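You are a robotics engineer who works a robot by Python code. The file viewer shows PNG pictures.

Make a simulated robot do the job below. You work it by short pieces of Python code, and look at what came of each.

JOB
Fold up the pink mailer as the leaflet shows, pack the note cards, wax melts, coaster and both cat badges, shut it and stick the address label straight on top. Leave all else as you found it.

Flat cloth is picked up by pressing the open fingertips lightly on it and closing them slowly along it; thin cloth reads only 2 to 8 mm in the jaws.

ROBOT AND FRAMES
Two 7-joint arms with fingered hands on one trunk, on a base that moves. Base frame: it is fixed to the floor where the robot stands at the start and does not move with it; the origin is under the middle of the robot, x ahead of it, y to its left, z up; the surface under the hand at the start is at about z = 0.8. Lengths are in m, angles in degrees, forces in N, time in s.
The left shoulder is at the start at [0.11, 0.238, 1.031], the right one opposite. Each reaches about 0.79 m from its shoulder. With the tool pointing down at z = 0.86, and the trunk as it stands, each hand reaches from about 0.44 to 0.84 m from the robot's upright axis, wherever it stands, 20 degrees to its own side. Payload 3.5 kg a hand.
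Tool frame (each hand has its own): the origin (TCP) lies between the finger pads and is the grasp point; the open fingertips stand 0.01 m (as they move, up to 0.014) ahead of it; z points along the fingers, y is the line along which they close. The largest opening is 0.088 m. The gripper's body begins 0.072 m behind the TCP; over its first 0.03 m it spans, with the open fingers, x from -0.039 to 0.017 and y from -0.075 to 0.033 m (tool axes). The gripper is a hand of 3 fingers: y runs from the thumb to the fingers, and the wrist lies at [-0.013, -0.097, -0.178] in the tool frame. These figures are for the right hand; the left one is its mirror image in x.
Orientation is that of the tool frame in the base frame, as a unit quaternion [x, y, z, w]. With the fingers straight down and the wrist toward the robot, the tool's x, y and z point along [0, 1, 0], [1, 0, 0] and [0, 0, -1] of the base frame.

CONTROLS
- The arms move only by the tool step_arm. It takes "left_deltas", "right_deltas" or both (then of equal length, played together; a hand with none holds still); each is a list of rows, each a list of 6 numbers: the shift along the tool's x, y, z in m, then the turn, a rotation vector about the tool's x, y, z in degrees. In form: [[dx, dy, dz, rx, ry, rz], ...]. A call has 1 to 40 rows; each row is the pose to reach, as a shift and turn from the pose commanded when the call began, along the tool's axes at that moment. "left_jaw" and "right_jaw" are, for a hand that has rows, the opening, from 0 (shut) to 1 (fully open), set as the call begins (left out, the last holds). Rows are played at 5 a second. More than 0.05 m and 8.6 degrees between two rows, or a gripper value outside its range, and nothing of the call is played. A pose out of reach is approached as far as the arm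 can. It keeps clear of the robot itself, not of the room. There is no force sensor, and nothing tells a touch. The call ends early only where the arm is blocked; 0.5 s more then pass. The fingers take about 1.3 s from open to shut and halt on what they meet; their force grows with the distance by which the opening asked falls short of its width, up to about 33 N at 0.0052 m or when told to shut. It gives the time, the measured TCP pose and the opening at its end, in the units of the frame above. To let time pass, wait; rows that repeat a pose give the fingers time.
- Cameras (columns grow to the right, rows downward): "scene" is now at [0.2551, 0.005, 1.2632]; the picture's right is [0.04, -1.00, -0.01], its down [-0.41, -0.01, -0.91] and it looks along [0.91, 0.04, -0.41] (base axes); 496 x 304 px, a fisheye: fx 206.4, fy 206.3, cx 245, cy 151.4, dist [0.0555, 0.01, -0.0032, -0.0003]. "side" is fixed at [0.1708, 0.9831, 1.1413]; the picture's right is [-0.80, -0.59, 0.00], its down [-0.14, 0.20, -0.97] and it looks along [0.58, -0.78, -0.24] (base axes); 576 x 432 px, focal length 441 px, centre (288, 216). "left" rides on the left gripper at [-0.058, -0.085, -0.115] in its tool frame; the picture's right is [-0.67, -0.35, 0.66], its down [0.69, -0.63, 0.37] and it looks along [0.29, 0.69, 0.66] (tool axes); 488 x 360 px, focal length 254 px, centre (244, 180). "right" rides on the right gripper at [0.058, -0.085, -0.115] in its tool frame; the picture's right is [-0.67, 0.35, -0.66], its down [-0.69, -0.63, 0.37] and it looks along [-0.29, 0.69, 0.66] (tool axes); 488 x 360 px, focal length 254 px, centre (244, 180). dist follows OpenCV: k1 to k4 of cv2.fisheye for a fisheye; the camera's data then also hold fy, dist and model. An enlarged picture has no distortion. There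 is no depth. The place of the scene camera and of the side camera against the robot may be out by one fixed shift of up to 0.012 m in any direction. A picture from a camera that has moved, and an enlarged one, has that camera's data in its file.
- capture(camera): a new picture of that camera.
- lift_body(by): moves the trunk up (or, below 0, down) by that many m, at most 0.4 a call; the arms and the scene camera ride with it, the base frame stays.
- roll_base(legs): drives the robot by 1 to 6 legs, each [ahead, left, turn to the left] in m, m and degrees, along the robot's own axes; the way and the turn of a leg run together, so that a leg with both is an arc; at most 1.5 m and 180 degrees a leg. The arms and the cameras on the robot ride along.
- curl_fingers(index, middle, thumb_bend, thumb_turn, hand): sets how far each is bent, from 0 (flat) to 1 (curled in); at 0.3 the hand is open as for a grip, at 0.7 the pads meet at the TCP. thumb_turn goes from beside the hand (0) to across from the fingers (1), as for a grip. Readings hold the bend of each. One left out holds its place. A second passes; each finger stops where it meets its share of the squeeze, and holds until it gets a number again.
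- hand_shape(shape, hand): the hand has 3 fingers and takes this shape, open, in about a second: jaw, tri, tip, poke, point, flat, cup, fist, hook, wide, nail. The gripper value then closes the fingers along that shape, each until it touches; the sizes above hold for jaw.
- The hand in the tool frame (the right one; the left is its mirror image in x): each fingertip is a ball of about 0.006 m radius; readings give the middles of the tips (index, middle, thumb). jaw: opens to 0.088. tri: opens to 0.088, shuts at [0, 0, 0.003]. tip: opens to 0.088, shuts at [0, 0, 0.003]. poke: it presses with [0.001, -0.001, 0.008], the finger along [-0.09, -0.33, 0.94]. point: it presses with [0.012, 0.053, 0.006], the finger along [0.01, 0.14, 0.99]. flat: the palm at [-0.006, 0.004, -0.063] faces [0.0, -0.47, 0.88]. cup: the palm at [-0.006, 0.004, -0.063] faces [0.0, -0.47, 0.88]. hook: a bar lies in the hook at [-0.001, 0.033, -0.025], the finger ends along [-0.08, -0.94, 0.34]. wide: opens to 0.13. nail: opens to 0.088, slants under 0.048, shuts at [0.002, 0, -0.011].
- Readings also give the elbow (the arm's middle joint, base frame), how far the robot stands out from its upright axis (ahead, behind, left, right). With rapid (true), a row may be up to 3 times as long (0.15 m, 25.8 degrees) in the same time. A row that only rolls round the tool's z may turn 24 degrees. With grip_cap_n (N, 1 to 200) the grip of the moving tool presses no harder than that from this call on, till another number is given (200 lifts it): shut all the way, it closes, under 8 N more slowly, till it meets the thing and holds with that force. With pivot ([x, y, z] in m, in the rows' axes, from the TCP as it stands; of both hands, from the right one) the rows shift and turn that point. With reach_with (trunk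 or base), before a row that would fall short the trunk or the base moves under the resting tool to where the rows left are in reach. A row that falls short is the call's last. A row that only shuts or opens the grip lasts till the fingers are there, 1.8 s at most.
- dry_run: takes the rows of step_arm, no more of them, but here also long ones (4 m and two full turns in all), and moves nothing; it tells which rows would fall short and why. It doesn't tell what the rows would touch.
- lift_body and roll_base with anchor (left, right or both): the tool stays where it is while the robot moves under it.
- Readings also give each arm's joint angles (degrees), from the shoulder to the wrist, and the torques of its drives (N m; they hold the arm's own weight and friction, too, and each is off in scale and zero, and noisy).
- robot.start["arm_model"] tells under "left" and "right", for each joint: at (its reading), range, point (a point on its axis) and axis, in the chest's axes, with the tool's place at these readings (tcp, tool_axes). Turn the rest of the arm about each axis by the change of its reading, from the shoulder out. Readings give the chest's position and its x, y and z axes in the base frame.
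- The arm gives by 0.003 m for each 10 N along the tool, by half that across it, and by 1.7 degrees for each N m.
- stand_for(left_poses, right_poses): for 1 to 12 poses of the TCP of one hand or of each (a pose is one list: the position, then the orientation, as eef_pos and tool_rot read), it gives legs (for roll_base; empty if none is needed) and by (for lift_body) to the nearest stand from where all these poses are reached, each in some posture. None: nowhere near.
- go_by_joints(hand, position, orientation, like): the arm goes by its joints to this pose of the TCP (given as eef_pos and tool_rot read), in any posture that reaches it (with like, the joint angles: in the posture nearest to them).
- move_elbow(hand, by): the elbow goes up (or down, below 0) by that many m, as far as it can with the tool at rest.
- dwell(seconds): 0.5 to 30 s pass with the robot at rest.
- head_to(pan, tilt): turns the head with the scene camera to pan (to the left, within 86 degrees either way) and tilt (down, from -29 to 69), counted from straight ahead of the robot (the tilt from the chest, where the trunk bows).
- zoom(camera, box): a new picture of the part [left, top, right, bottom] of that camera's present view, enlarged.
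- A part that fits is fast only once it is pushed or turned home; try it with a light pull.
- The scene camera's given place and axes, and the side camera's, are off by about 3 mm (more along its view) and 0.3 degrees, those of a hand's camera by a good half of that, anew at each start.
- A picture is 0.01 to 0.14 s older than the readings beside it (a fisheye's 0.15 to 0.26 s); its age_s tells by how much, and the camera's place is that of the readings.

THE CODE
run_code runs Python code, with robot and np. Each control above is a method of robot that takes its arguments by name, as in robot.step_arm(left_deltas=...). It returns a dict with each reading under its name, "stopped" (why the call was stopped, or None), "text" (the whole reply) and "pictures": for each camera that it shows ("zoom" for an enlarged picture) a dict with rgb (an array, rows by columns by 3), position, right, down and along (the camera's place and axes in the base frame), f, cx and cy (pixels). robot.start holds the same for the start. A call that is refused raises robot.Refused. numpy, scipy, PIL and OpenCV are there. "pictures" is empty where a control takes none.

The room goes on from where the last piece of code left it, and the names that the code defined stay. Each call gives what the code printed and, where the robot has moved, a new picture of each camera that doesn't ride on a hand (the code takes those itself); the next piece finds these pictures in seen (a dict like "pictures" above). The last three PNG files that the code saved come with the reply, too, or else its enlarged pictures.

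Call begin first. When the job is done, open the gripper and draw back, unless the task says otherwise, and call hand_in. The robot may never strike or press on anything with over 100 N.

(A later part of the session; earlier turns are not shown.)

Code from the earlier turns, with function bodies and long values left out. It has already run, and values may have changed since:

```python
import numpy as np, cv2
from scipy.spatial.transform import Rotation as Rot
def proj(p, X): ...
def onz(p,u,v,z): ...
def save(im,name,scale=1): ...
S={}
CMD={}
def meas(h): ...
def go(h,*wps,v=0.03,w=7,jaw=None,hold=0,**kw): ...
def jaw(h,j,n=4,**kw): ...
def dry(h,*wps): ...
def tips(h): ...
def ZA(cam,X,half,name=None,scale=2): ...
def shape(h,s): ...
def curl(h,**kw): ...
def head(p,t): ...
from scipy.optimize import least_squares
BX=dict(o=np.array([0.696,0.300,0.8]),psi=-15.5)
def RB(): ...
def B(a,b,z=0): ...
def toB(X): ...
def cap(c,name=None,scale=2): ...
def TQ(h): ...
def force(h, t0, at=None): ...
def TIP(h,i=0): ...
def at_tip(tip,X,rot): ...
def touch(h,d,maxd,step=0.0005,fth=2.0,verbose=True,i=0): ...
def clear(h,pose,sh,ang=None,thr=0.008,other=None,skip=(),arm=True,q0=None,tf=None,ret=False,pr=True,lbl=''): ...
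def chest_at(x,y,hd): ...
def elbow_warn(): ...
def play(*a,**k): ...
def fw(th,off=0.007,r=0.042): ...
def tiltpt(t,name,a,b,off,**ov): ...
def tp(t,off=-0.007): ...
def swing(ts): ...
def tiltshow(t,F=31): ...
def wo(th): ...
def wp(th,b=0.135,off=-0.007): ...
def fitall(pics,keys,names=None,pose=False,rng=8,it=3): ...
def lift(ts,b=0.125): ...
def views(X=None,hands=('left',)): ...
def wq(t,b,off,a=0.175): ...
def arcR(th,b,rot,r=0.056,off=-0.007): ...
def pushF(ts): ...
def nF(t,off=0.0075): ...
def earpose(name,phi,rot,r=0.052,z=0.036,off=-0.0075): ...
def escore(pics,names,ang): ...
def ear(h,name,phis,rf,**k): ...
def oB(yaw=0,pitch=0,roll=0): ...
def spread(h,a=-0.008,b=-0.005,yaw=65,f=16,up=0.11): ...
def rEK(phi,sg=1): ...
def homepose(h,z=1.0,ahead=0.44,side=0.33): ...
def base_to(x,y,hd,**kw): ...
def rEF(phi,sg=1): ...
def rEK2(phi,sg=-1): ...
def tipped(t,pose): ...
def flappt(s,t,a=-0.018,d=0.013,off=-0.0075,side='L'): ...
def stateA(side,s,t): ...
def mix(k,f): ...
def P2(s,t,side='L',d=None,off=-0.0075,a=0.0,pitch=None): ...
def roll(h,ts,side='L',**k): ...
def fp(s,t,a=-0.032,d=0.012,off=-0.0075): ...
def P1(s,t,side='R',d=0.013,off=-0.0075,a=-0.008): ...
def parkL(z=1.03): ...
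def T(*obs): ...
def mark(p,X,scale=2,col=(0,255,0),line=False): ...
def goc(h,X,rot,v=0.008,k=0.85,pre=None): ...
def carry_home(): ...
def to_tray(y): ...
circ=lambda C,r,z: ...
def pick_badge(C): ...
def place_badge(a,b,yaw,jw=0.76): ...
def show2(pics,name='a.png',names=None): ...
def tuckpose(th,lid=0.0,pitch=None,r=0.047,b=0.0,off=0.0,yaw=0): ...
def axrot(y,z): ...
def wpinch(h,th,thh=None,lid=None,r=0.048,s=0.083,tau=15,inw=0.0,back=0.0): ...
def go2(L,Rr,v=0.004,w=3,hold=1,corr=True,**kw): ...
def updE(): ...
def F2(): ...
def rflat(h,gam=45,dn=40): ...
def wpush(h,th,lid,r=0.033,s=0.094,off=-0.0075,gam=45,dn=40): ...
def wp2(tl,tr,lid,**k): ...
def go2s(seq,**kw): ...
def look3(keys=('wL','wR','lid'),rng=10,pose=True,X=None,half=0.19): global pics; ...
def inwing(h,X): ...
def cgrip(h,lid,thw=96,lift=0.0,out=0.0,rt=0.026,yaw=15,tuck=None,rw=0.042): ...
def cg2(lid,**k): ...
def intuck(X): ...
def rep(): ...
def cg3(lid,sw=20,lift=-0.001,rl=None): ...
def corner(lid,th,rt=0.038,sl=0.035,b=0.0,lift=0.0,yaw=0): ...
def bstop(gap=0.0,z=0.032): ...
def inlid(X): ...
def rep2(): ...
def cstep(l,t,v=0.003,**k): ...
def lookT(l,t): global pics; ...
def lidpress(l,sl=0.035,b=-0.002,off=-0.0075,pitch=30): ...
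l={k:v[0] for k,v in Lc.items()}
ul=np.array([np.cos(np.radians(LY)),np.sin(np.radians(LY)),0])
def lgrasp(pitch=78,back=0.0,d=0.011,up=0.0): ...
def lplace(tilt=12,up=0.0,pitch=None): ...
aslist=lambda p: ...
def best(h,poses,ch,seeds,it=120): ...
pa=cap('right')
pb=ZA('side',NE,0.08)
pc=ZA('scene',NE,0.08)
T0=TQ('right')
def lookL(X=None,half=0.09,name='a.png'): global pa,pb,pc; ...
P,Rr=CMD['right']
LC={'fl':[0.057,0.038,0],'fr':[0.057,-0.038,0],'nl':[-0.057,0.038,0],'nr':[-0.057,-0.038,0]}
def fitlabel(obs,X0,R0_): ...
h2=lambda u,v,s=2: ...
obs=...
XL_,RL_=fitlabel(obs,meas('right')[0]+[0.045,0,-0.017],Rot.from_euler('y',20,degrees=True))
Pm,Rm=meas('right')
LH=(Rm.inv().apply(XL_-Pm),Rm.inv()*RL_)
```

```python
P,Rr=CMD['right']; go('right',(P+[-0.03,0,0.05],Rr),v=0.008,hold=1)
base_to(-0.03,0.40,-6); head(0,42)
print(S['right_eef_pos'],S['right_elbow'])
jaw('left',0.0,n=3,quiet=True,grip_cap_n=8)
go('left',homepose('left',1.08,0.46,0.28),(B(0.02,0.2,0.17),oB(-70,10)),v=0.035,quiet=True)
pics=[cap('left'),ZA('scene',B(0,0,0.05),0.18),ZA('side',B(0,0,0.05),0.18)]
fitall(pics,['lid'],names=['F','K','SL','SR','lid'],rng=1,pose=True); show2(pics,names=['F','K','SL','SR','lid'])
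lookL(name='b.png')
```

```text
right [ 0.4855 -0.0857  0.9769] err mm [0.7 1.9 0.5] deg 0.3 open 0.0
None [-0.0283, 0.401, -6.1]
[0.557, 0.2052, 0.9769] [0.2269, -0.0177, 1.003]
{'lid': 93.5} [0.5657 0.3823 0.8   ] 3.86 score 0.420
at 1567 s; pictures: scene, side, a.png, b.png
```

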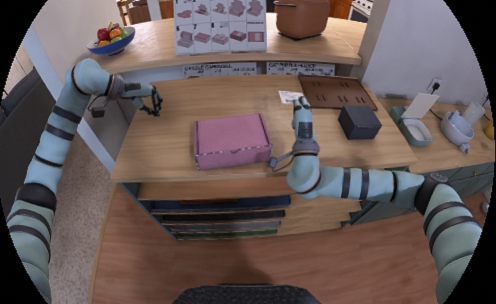

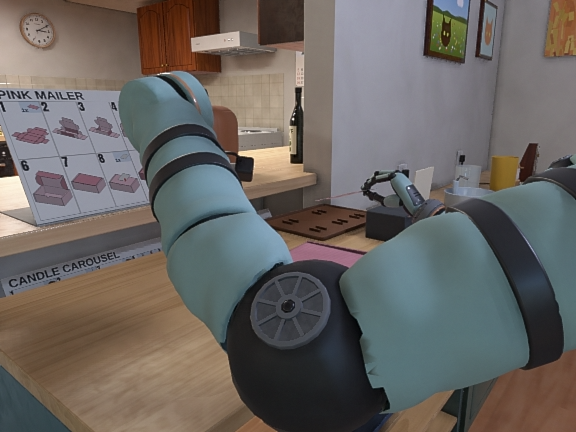

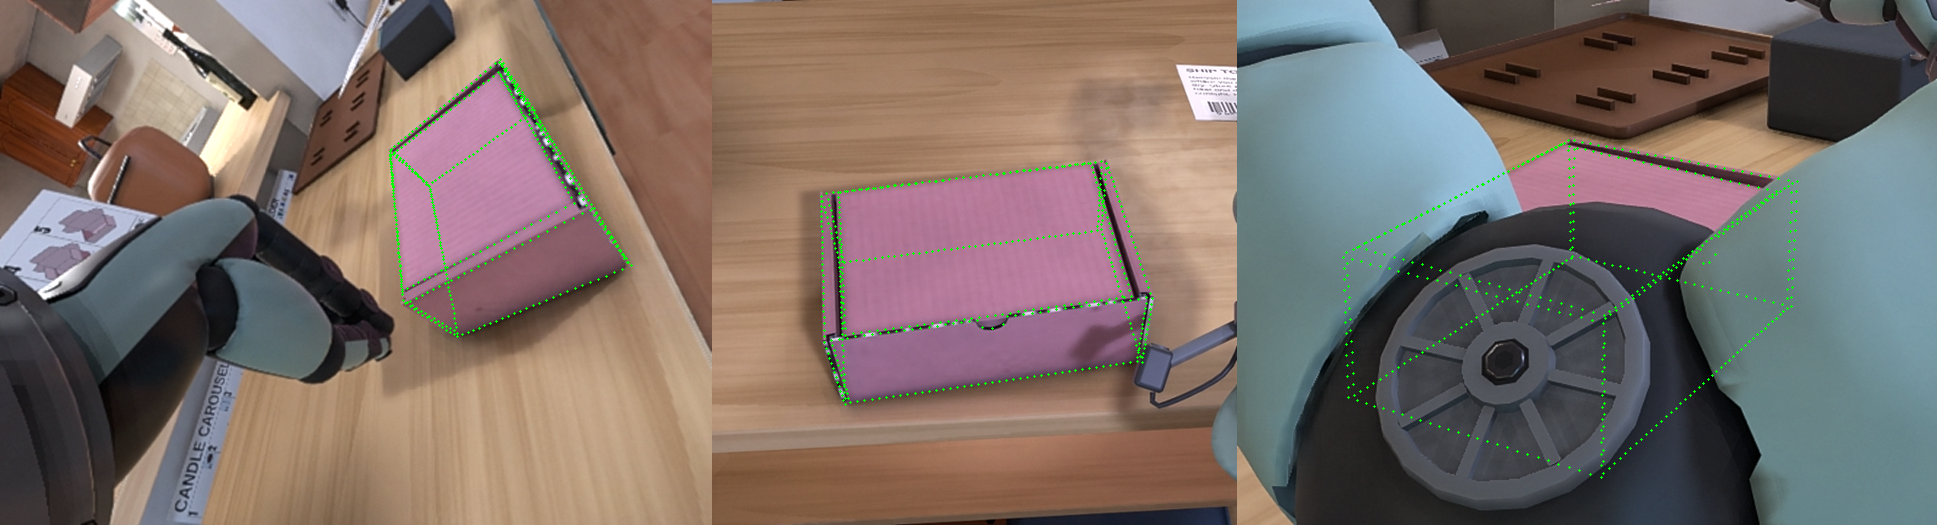

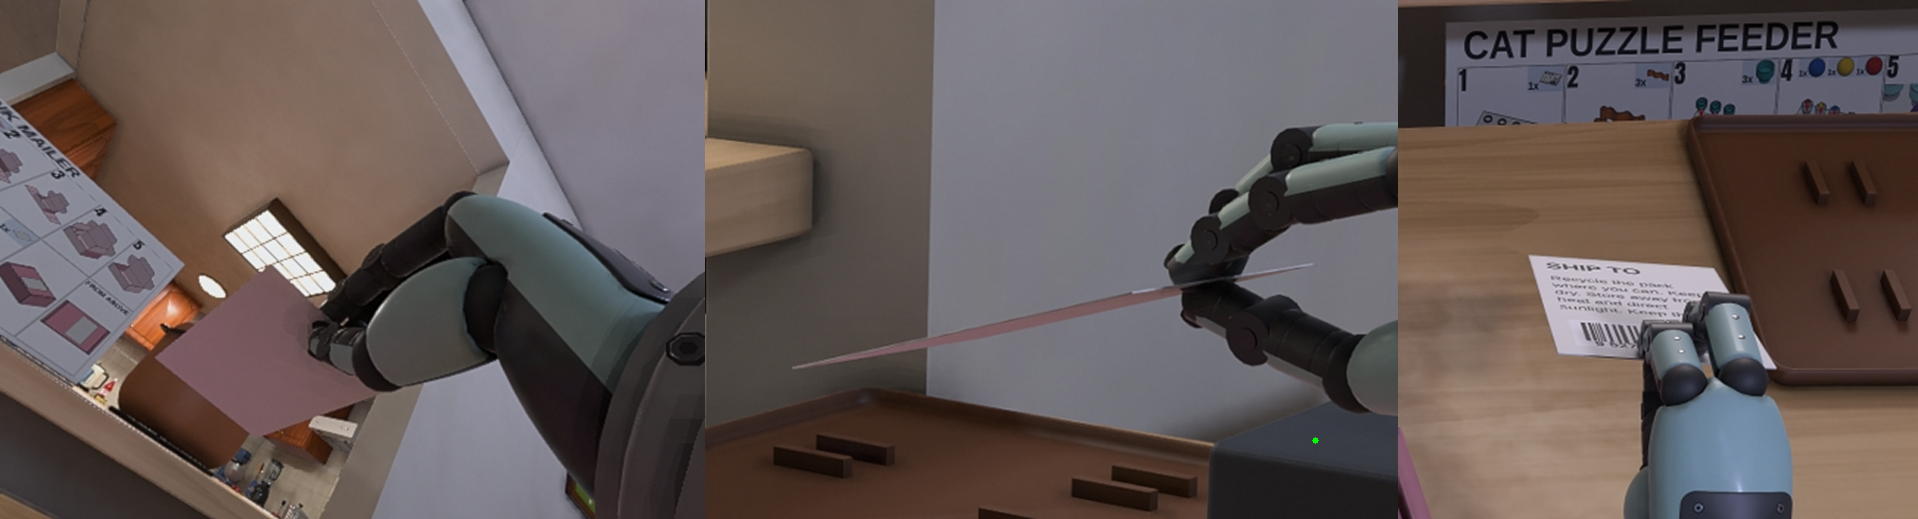

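```python
def label_to(tilt,up,a=0.060,b=-0.022):
    Rl=RB()*Rot.from_euler('y',tilt,degrees=True); far=B(a,b,0.0750+up); X=far-Rl.apply([0.057,0,0])
    Rh=Rl*LH[1].inv(); return (X-Rh.apply(LH[0]),Rh)
W=[label_to(15,0.075),label_to(15,0.03)]
print(np.round(toB(W[0][0])*1000)); 
clear('right',label_to(17,0.0),'shut',thr=0.03); clear('right',W[0],'shut',thr=0.05)
shape('left','point')
go('right',*W,v=0.012,w=2,hold=2); print(S['right_elbow'])
go('left',(B(0.05,0.17,0.14),oB(-75,-5)),v=0.02,quiet=True)
pa=cap('right'); Xc=meas('right')[0]+meas('right')[1].apply(LH[0])
pl_=ZA('left',Xc,0.09); pc=ZA('scene',Xc,0.09); pb=ZA('side',Xc,0.1)
def lcorn(): 
    Pm,Rm=meas('right'); return [Pm+Rm.apply(LH[0]+LH[1].apply(LC[k])) for k in ('fl','fr','nl','nr')]
save(np.hstack([mark(pa,lcorn(),2),mark(pl_,lcorn(),2)]),'a.png'); save(mark(pc,lcorn(),2),'b.png')
```

```text
[-46. -23. 180.]
 right  {'F': ('t2', 11), 'lid': ('t2', 15), 'tuck': ('t2', 15)}
 right  {}
right [0.5198 0.3552 0.9347] err mm [-2.  -1.   0.1] deg 0.3 open 0.0
[0.256, 0.0589, 0.9625]
at 1576 s; pictures: scene, side, a.png, b.png
```

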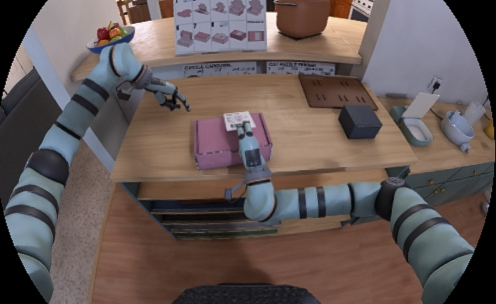

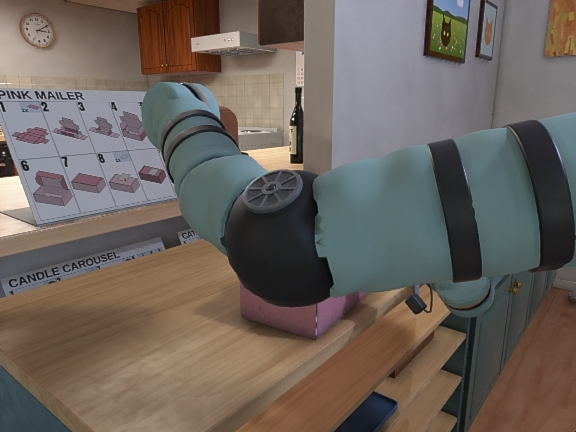

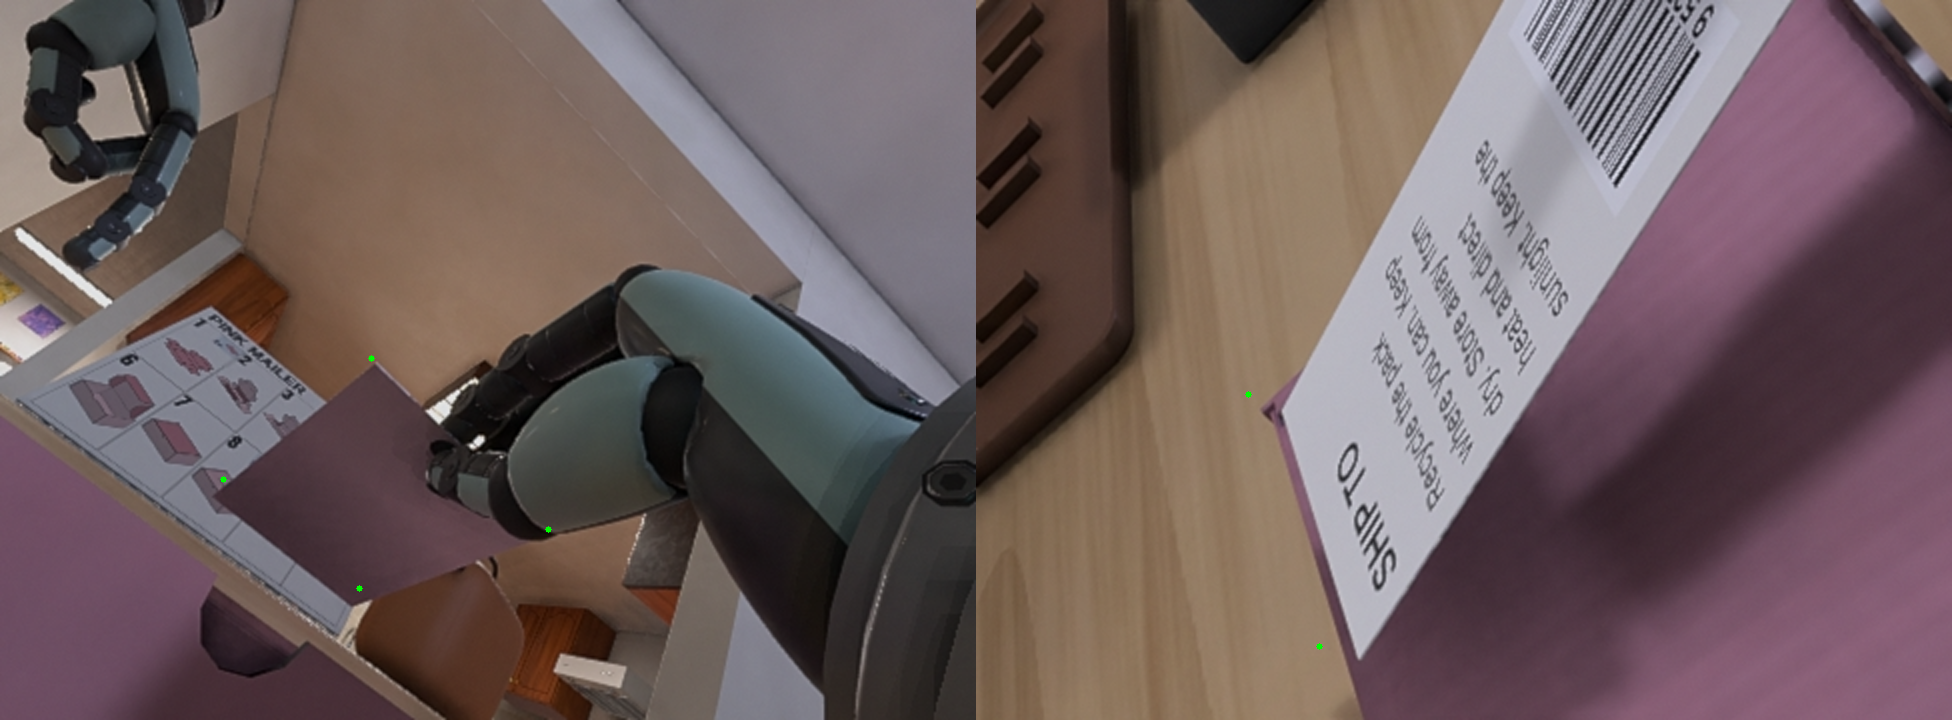

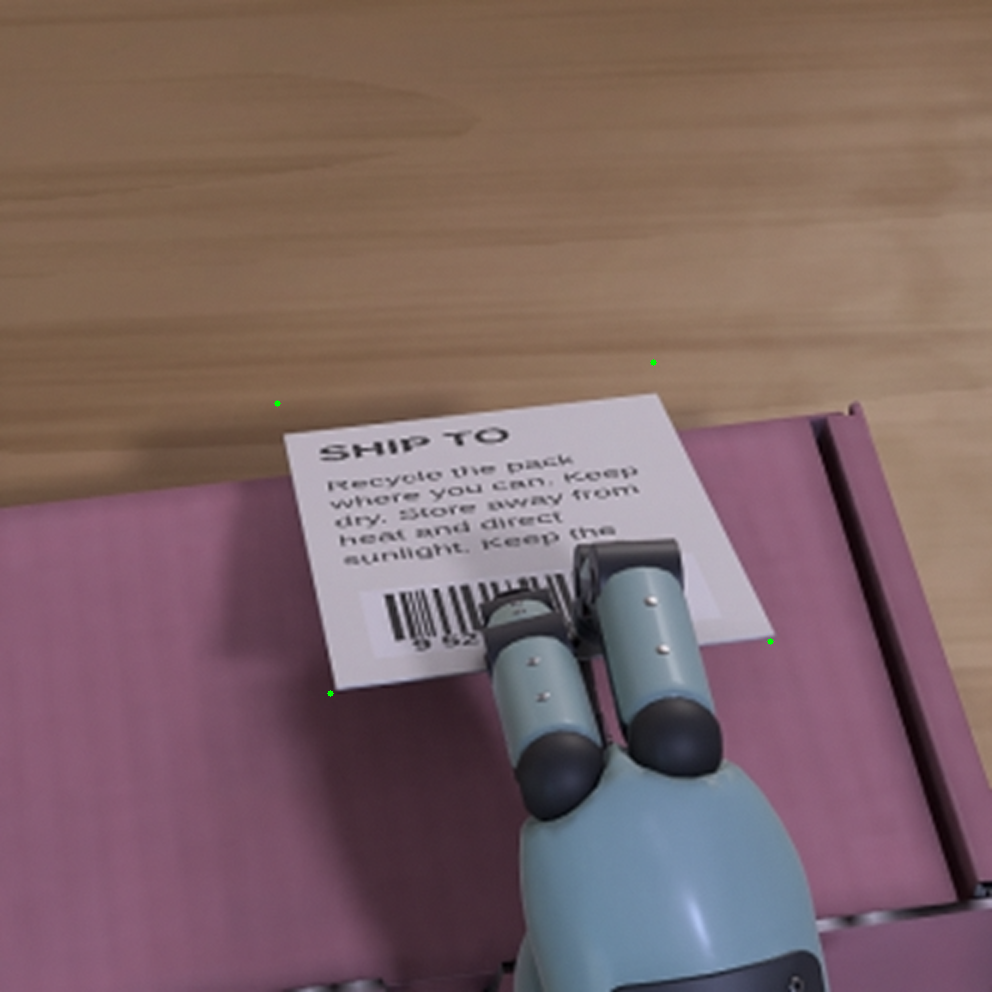

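```python
obs=[(pa,'nl',*h2(376,364)),(pa,'fl',*h2(213,495)),(pa,'fr',*h2(351,605)),(pl_,'fr',*h2(307,409)),(pl_,'fl',*h2(383,660)),
     (pc,'fl',*h2(284,435)),(pc,'fr',*h2(655,393)),(pc,'nl',*h2(336,690)),(pc,'nr',*h2(776,633))]
Pm,Rm=meas('right')
XL_,RL_=fitlabel(obs,Pm+Rm.apply(LH[0]),Rm*LH[1])
def lrep(): print('in box: yaw,tilt,roll',np.round((RB().inv()*RL_).as_euler('ZYX',degrees=True),1),{k:np.round(toB(XL_+RL_.apply(LC[k]))*1000,1) for k in LC})
lrep(); LH=(Rm.inv().apply(XL_-Pm),Rm.inv()*RL_)
print('pinch in label frame',np.round([RL_.inv().apply(t-XL_) for t in tips('right')],4))
# check the box's yaw from the lid's back edge in the same scene picture
for u,v in ((0,509),(280,476),(700,432),(812,419)): print(np.round(toB(onz(pc,*h2(u,v),0.8752))*1000,1))
```

```text
res mm [-0.3 -0.9 -0.9 -0.2 -0.1  0.  -0.9  0.3 -0.6 -0.3  0.2  0.5  0.6  0.3
  0.6  0.   0.4  0.3]
in box: yaw,tilt,roll [ 0.4 19.   0.2] {'fl': array([56.1, 13.9, 97.9]), 'fr': array([ 56.5, -62.1,  97.7]), 'nl': array([-51.7,  13.1, 135. ]), 'nr': array([-51.3, -62.9, 134.8])}
pinch in label frame [[-0.051   0.0056  0.0047]
 [-0.0509 -0.0092  0.0065]
 [-0.051   0.0005 -0.0024]]
[70.3 73.4 75.2]
[70.5 15.3 75.2]
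[ 69.  -73.7  75.2]
[ 69.  -97.9  75.2]
at 1576 s; pictures: none, as the robot has not moved
```

```python
BX['psi']=3.55
IT=TIP('left',0); print(IT,[np.round(TIP('left',i),4) for i in (1,2)])
rI=oB(-70,-8)
def lpress(a,b,z): return at_tip(IT,B(a,b,z),rI)
clear('left',lpress(0.052,-0.022,0.084),'point',thr=0.03,other=(label_to(19,0),'shut'))
dry('left',lpress(0.052,-0.022,0.12),lpress(0.052,-0.022,0.08))
goc('right',*label_to(19,0.004,a=0.0595),v=0.004)
go('left',lpress(0.056,0.0,0.135),lpress(0.054,-0.022,0.112),v=0.015,hold=2)
pa=cap('right'); Xc=B(0.005,-0.022,0.09)
pl_=ZA('left',Xc,0.11); pc=ZA('scene',Xc,0.09); pb=ZA('side',Xc,0.1)
save(np.hstack([mark(pa,lcorn(),2),mark(pl_,lcorn(),2)]),'a.png'); save(mark(pc,lcorn(),2),'b.png'); print([np.round(toB(x)*1000,1) for x in lcorn()])
```

```text
[-0.0125  0.0528  0.    ] [array([ 0.0081, -0.0063, -0.0478]), array([-0.0155,  0.0262, -0.0235])]
 left  {'K': ('itip', 13), 'lid': ('itip', 3)}
every row is in reach
left fingertips at the last pose, as now bent (base frame): [[0.618, 0.362, 0.88], [0.616, 0.417, 0.936], [0.606, 0.382, 0.907]]
right off mm [-1.6  0.7 -0. ] cmd-X [0.9 0.7 0.4]
left [0.6109 0.4142 0.9199] err mm [-0.6 -2.4  0.6] deg 0.3 open 0.0001
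[array([57.8, 16.6, 78.9]), array([ 57.9, -59.4,  78.8]), array([-49.9,  16.4, 116.3]), array([-49.8, -59.6, 116.1])]
at 1581 s; pictures: scene, side, a.png, b.png
```

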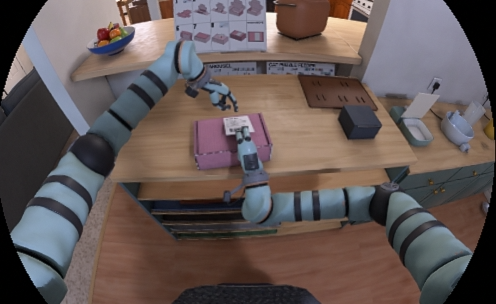

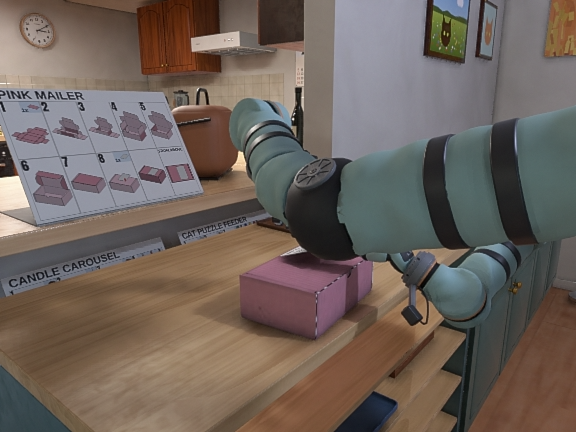

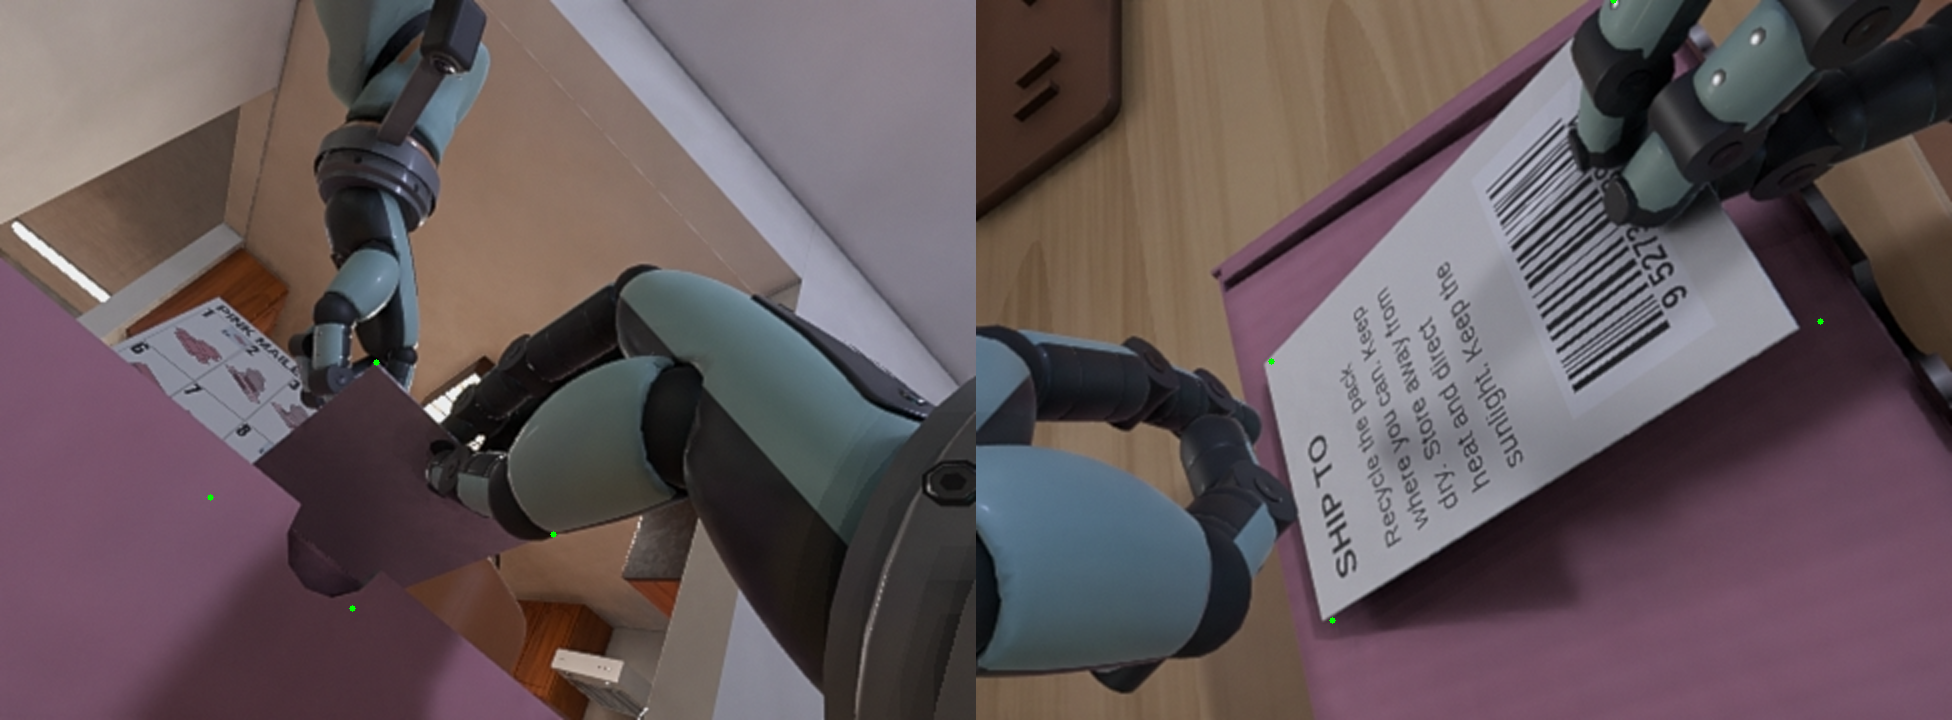

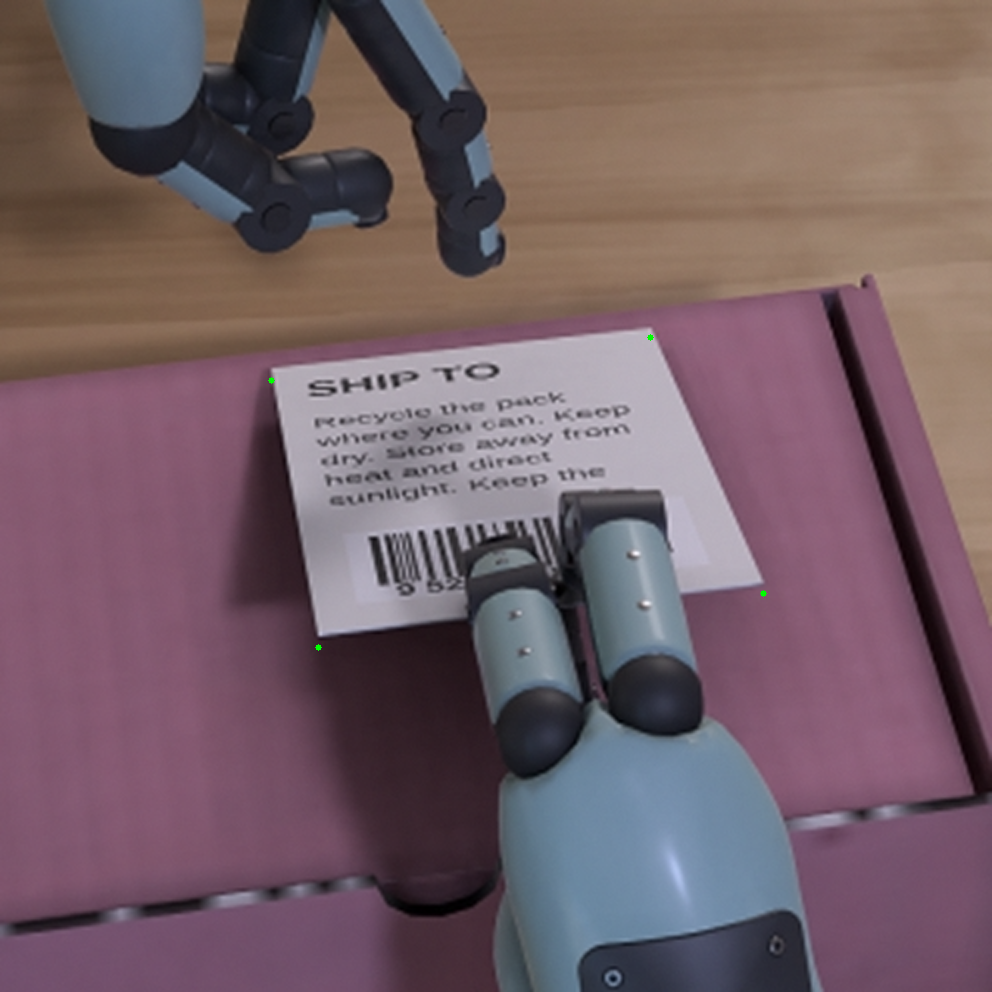

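```python
obs=[(pl_,'fr',*h2(289,366)),(pl_,'fl',*h2(348,620)),(pl_,'nl',*h2(822,328)),(pc,'fl',*h2(271,369)),(pc,'fr',*h2(651,327)),(pc,'nl',*h2(319,637)),(pc,'nr',*h2(763,583))]
Pm,Rm=meas('right'); XL_,RL_=fitlabel(obs,Pm+Rm.apply(LH[0]),Rm*LH[1]); lrep()
P,Rr=CMD['right']; go('right',(P+[0,0,-0.007],Rr),v=0.0015,hold=3)
pl_=ZA('left',Xc,0.11); pc=ZA('scene',Xc,0.09); pa=cap('right')
save(np.hstack([mark(pa,[],2),mark(pl_,[],2)]),'a.png'); save(mark(pc,[],2),'b.png')
clear('right',meas('right'),'shut',thr=0.03)
```

```text
res mm [-0.3 -0.3 -0.3  0.3  0.1 -0.   0.1  0.3 -0.1  0.3  0.1 -0.1 -0.   0. ]
in box: yaw,tilt,roll [ 0.1 19.   0.2] {'fl': array([60.5, 16.2, 79. ]), 'fr': array([ 60.6, -59.8,  78.7]), 'nl': array([-47.3,  15.9, 116. ]), 'nr': array([-47.2, -60.1, 115.8])}
right [0.5229 0.3568 0.9101] err mm [-0.8 -2.   0.8] deg 0.1 open 0.0
 right  {'F': ('t2', 12), 'lid': ('t2', 16), 'tuck': ('t2', 16)}
at 1583 s; pictures: scene, side, a.png, b.png
```

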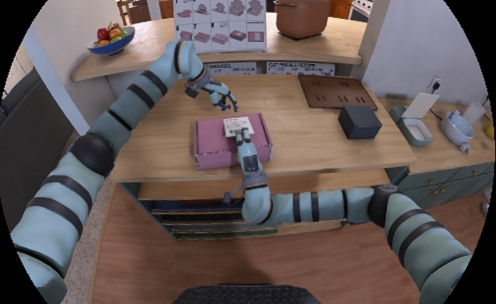

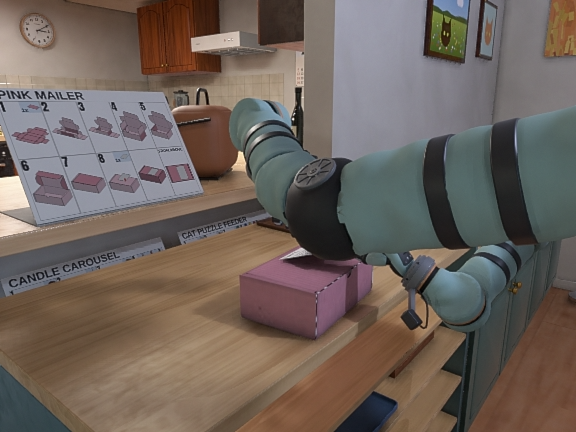

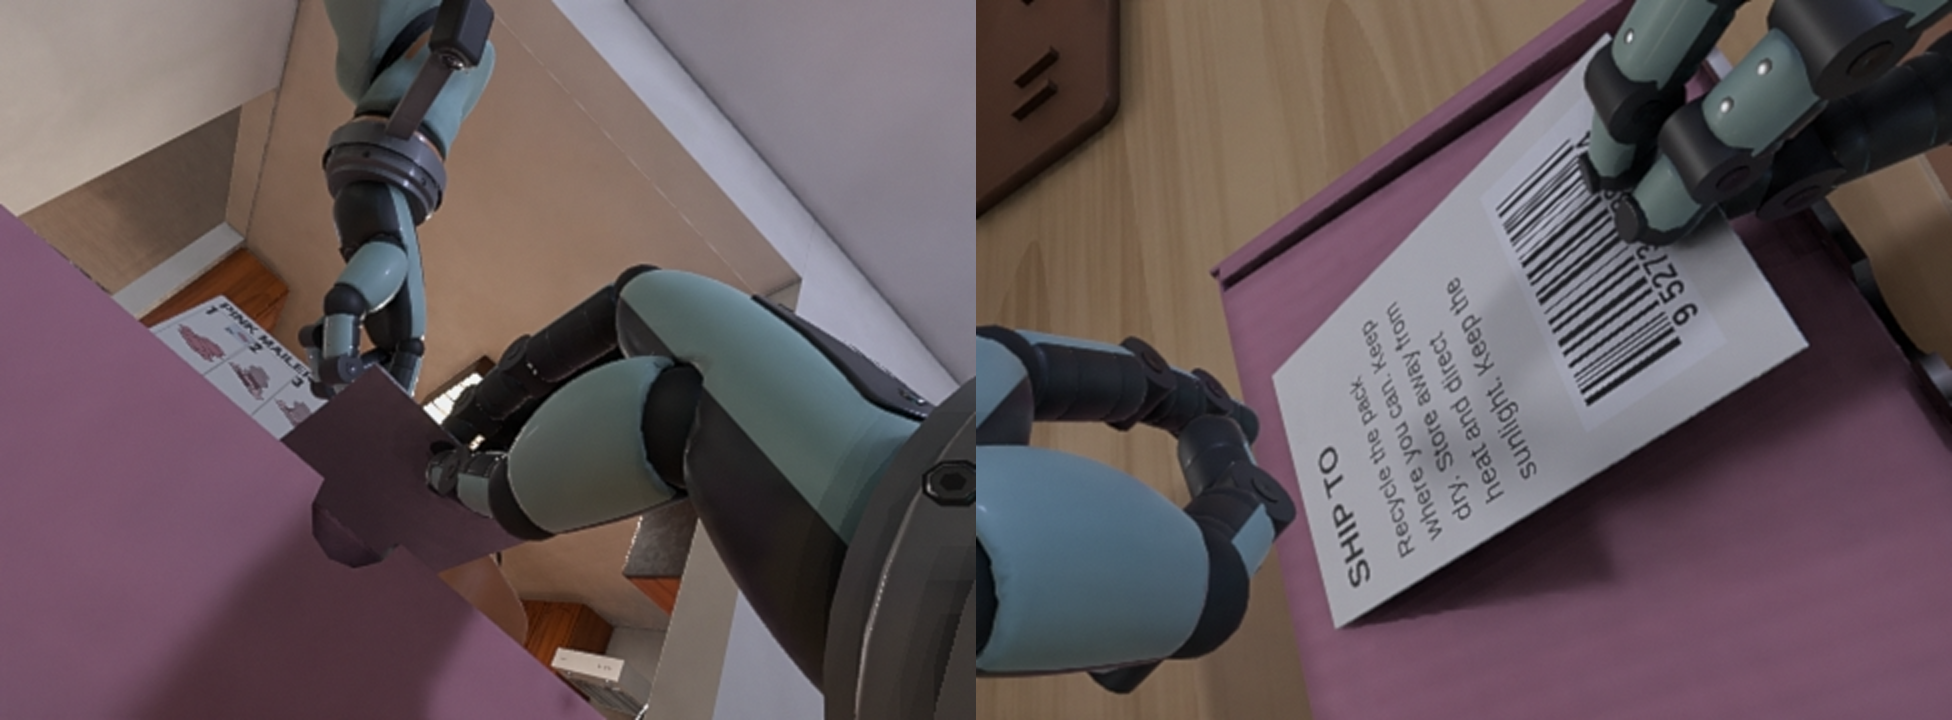

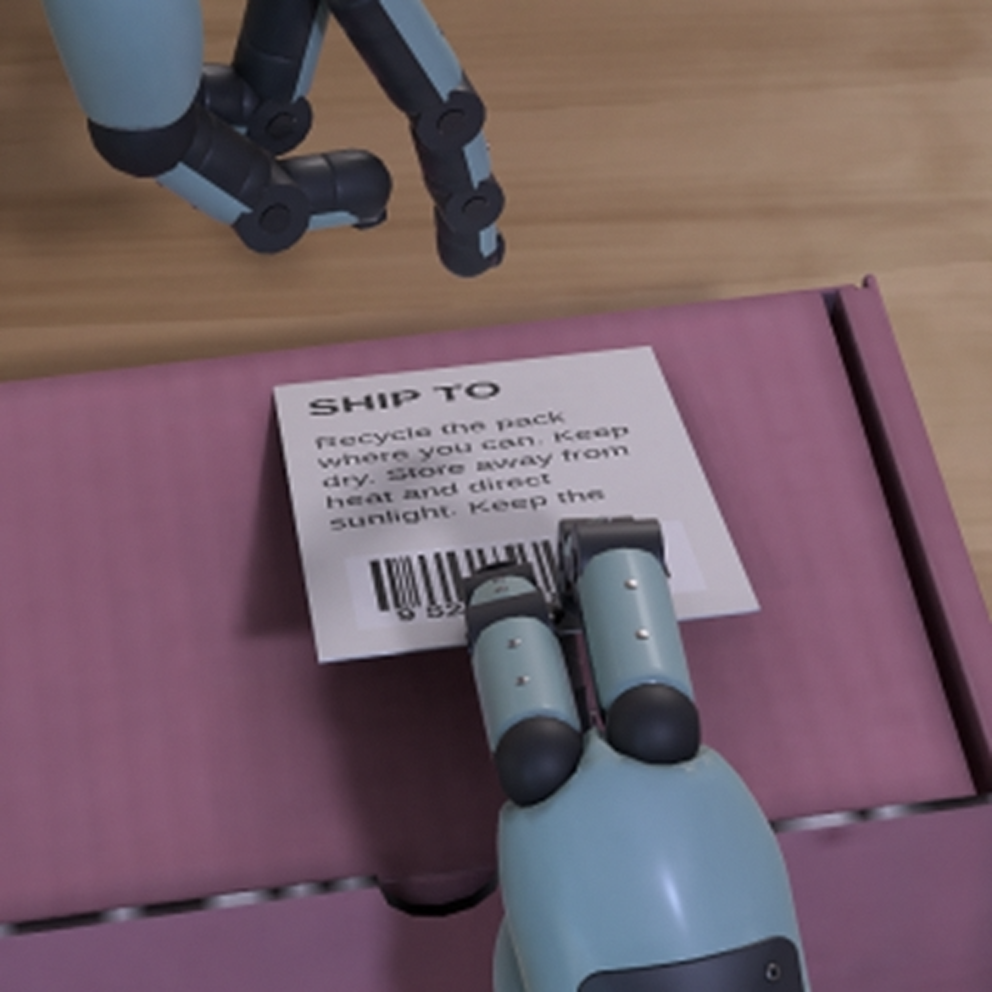

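```python
P,Rr=CMD['right']; go('right',(P+RB().apply([-0.0022,0,-0.008]),Rr),v=0.0015,hold=2)
clear('right',meas('right'),'shut',thr=0.03)
goc('left',*lpress(0.0505,-0.022,0.0905),v=0.005)
ok,TLq=touch('left',[0,0,-1],0.010,step=0.0005,fth=1.8,verbose=False); print(ok,np.round(toB(tips('left')[0])*1000,1),np.round(force('left',TLq),1))
pl_=ZA('left',Xc,0.11); pc=ZA('scene',Xc,0.09); pa=cap('right')
save(np.hstack([mark(pa,[],2),mark(pl_,[],2)]),'a.png'); save(mark(pc,[],2),'b.png')
```

```text
right [0.5209 0.3567 0.9015] err mm [-0.6 -1.9  0.2] deg 0.2 open 0.0
 right  {'F': ('t2', 4), 'lid': ('t2', 7), 'tuck': ('t2', 7)}
left off mm [-0.5  0.2 -0.6] cmd-X [ 0.4  2.  -0.6]
True [ 50.2 -20.8  83. ] [0.6 0.5 2.5]
at 1595 s; pictures: scene, side, a.png, b.png
```

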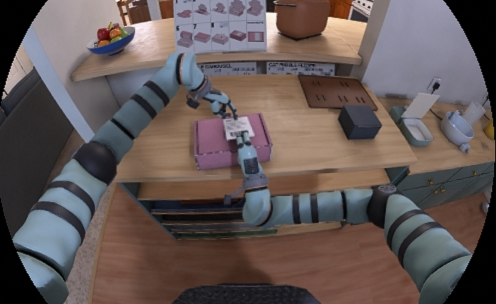

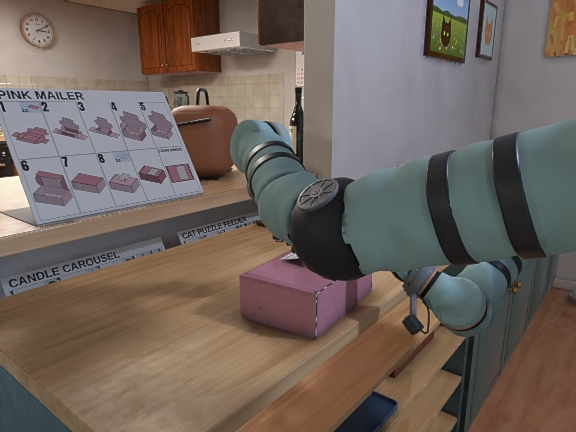

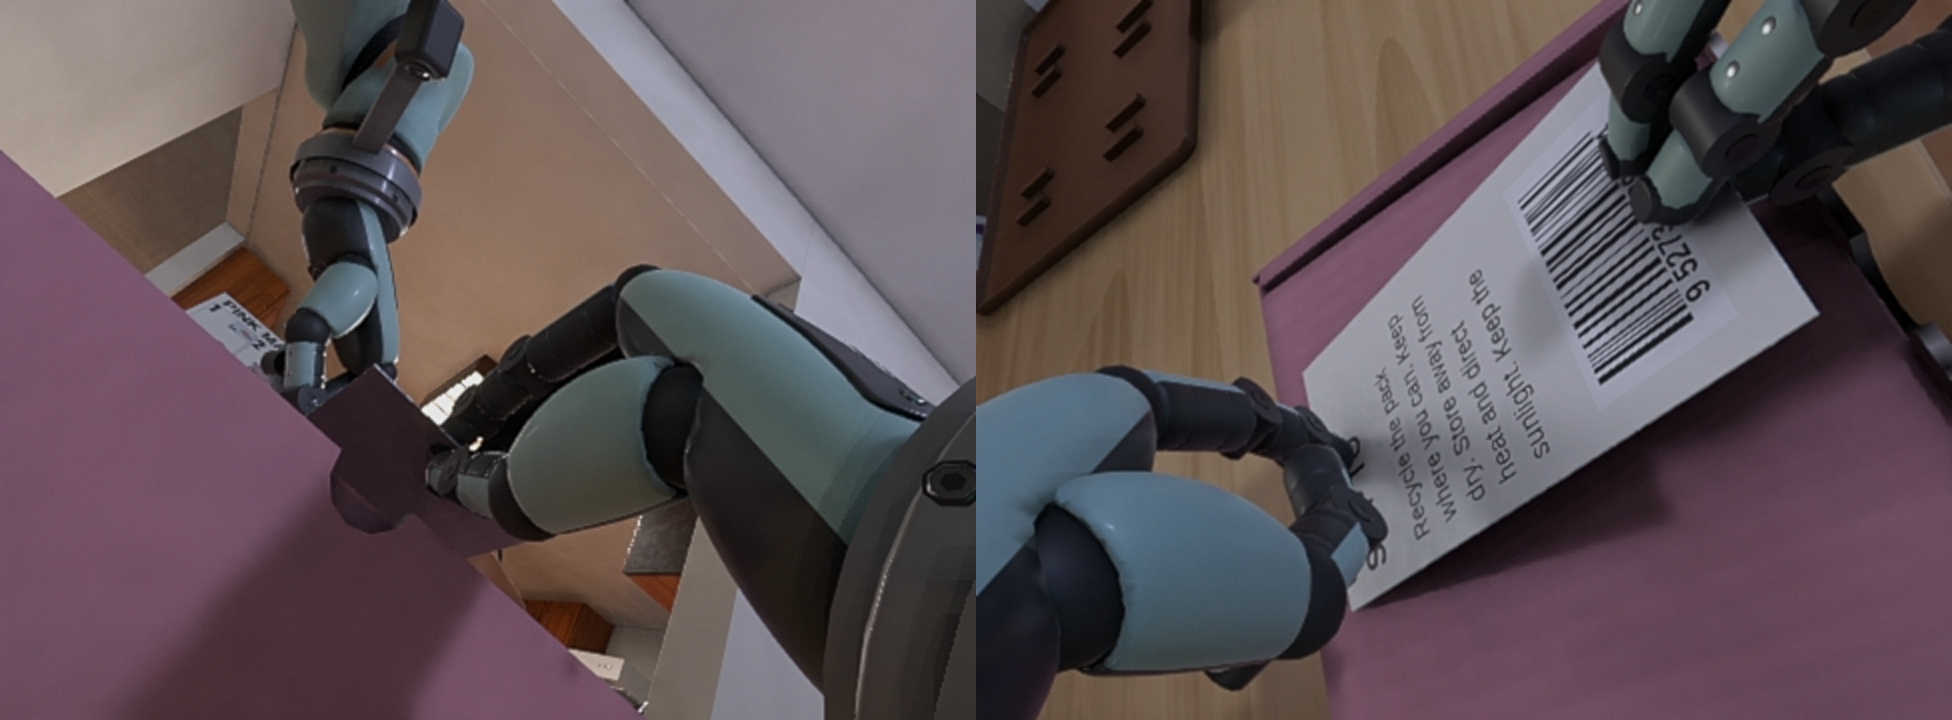

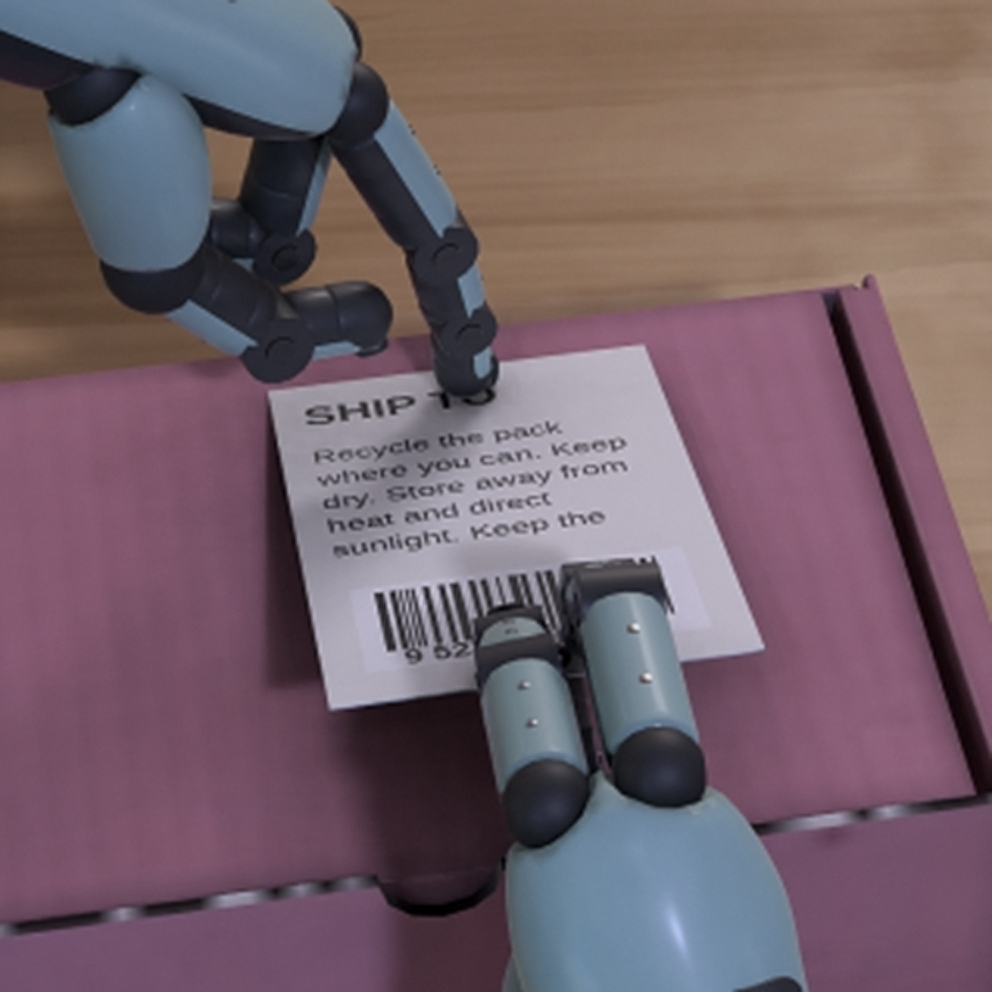

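```python
obs=[(pl_,'fr',*h2(327,372)),(pl_,'fl',*h2(378,610)),(pl_,'nl',*h2(843,314)),(pc,'fl',*h2(268,391)),(pc,'fr',*h2(644,345)),(pc,'nl',*h2(329,711)),(pc,'nr',*h2(764,650))]
XL_,RL_=fitlabel(obs,XL_,RL_); lrep()
print('lid back edge',[np.round(toB(onz(pc,*h2(u,v),0.8752))*1000,1) for u,v in ((0,382),(822,292))])
print('front wall top',[np.round(toB(onz(pc,*h2(u,v),0.8738))*1000,1) for u,v in ((0,930),(985,802))])
```

```text
res mm [-0.5  0.5 -1.   1.7  1.1  0.3  0.8  0.5  1.   0.4  0.2 -0.7  0.7 -0.2]
in box: yaw,tilt,roll [ 0.6 14.5 -0.1] {'fl': array([57.6, 16.6, 75.7]), 'fr': array([ 58.5, -59.3,  75.8]), 'nl': array([-52.7,  15.5, 104.2]), 'nr': array([-51.9, -60.5, 104.3])}
lid back edge [array([70.5, 69.7, 75.2]), array([ 69.8, -97.2,  75.2])]
front wall top [array([-67.2,  76.5,  73.8]), array([-67.1, -98.2,  73.8])]
at 1595 s; pictures: none, as the robot has not moved
```

```python
P,Rr=CMD['right']; go('right',(P+RB().apply([0,0.0012,0.0005]),Rr),v=0.001,hold=3,quiet=True)
print(S['right_bend'])
curl('right',index=0.6,middle=0.6); curl('right',index=0.5,middle=0.5); print(S['right_bend'],[np.round(toB(t)*1000,1) for t in tips('right')])
def lookP(name='a.png'):
    global pl_,pc
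    pl_=ZA('left',Xc,0.11); pc=ZA('scene',Xc,0.09)
    save(np.hstack([mark(pl_,[],2),mark(pc,[],720/496)[:720]]),name)
lookP(); print(np.round(force('left',TLq),1))
```

```text
[0.71, 0.71, 0.71, 1.0]
[0.5, 0.5, 0.72, 1.0] [array([-36.7, -16.8, 129.8]), array([-37.1, -30.3, 130. ]), array([-44.5, -21.3,  98. ])]
[0.6 1.5 4.3]
at 1599 s; pictures: scene, side, a.png
```

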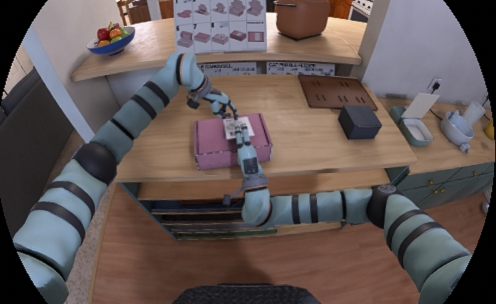

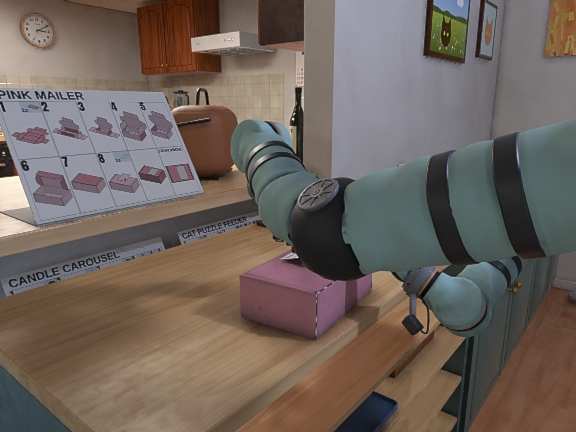

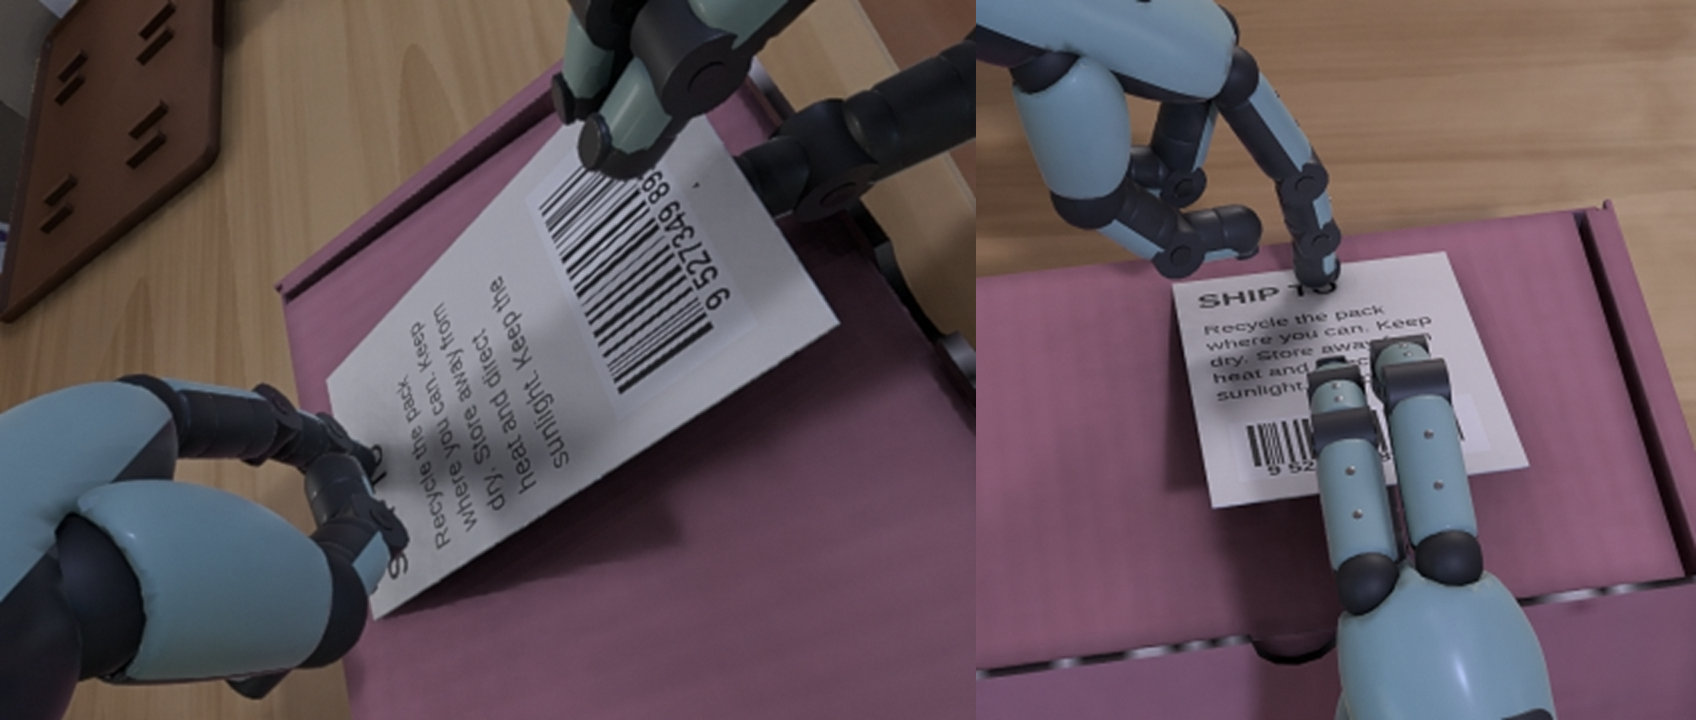

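```python
P,Rr=CMD['right']; D=lambda da,dz:(P+RB().apply([da,0,dz]),Rr)
go('right',D(-0.007,-0.002),v=0.001,hold=2,quiet=True); lookP('b.png')
go('right',D(-0.012,-0.005),D(-0.018,-0.008),D(-0.026,-0.009),v=0.001,hold=3,quiet=True); lookP()
print(np.round(force('left',TLq),1),[np.round(toB(t)*1000,1) for t in tips('right')])
```

```text
[-0.2  0.   0.2] [array([-63.6, -16.2, 119.5]), array([-64. , -29.7, 119.7]), array([-71.5, -21.2,  88.2])]
at 1606 s; pictures: scene, side, b.png, a.png
```

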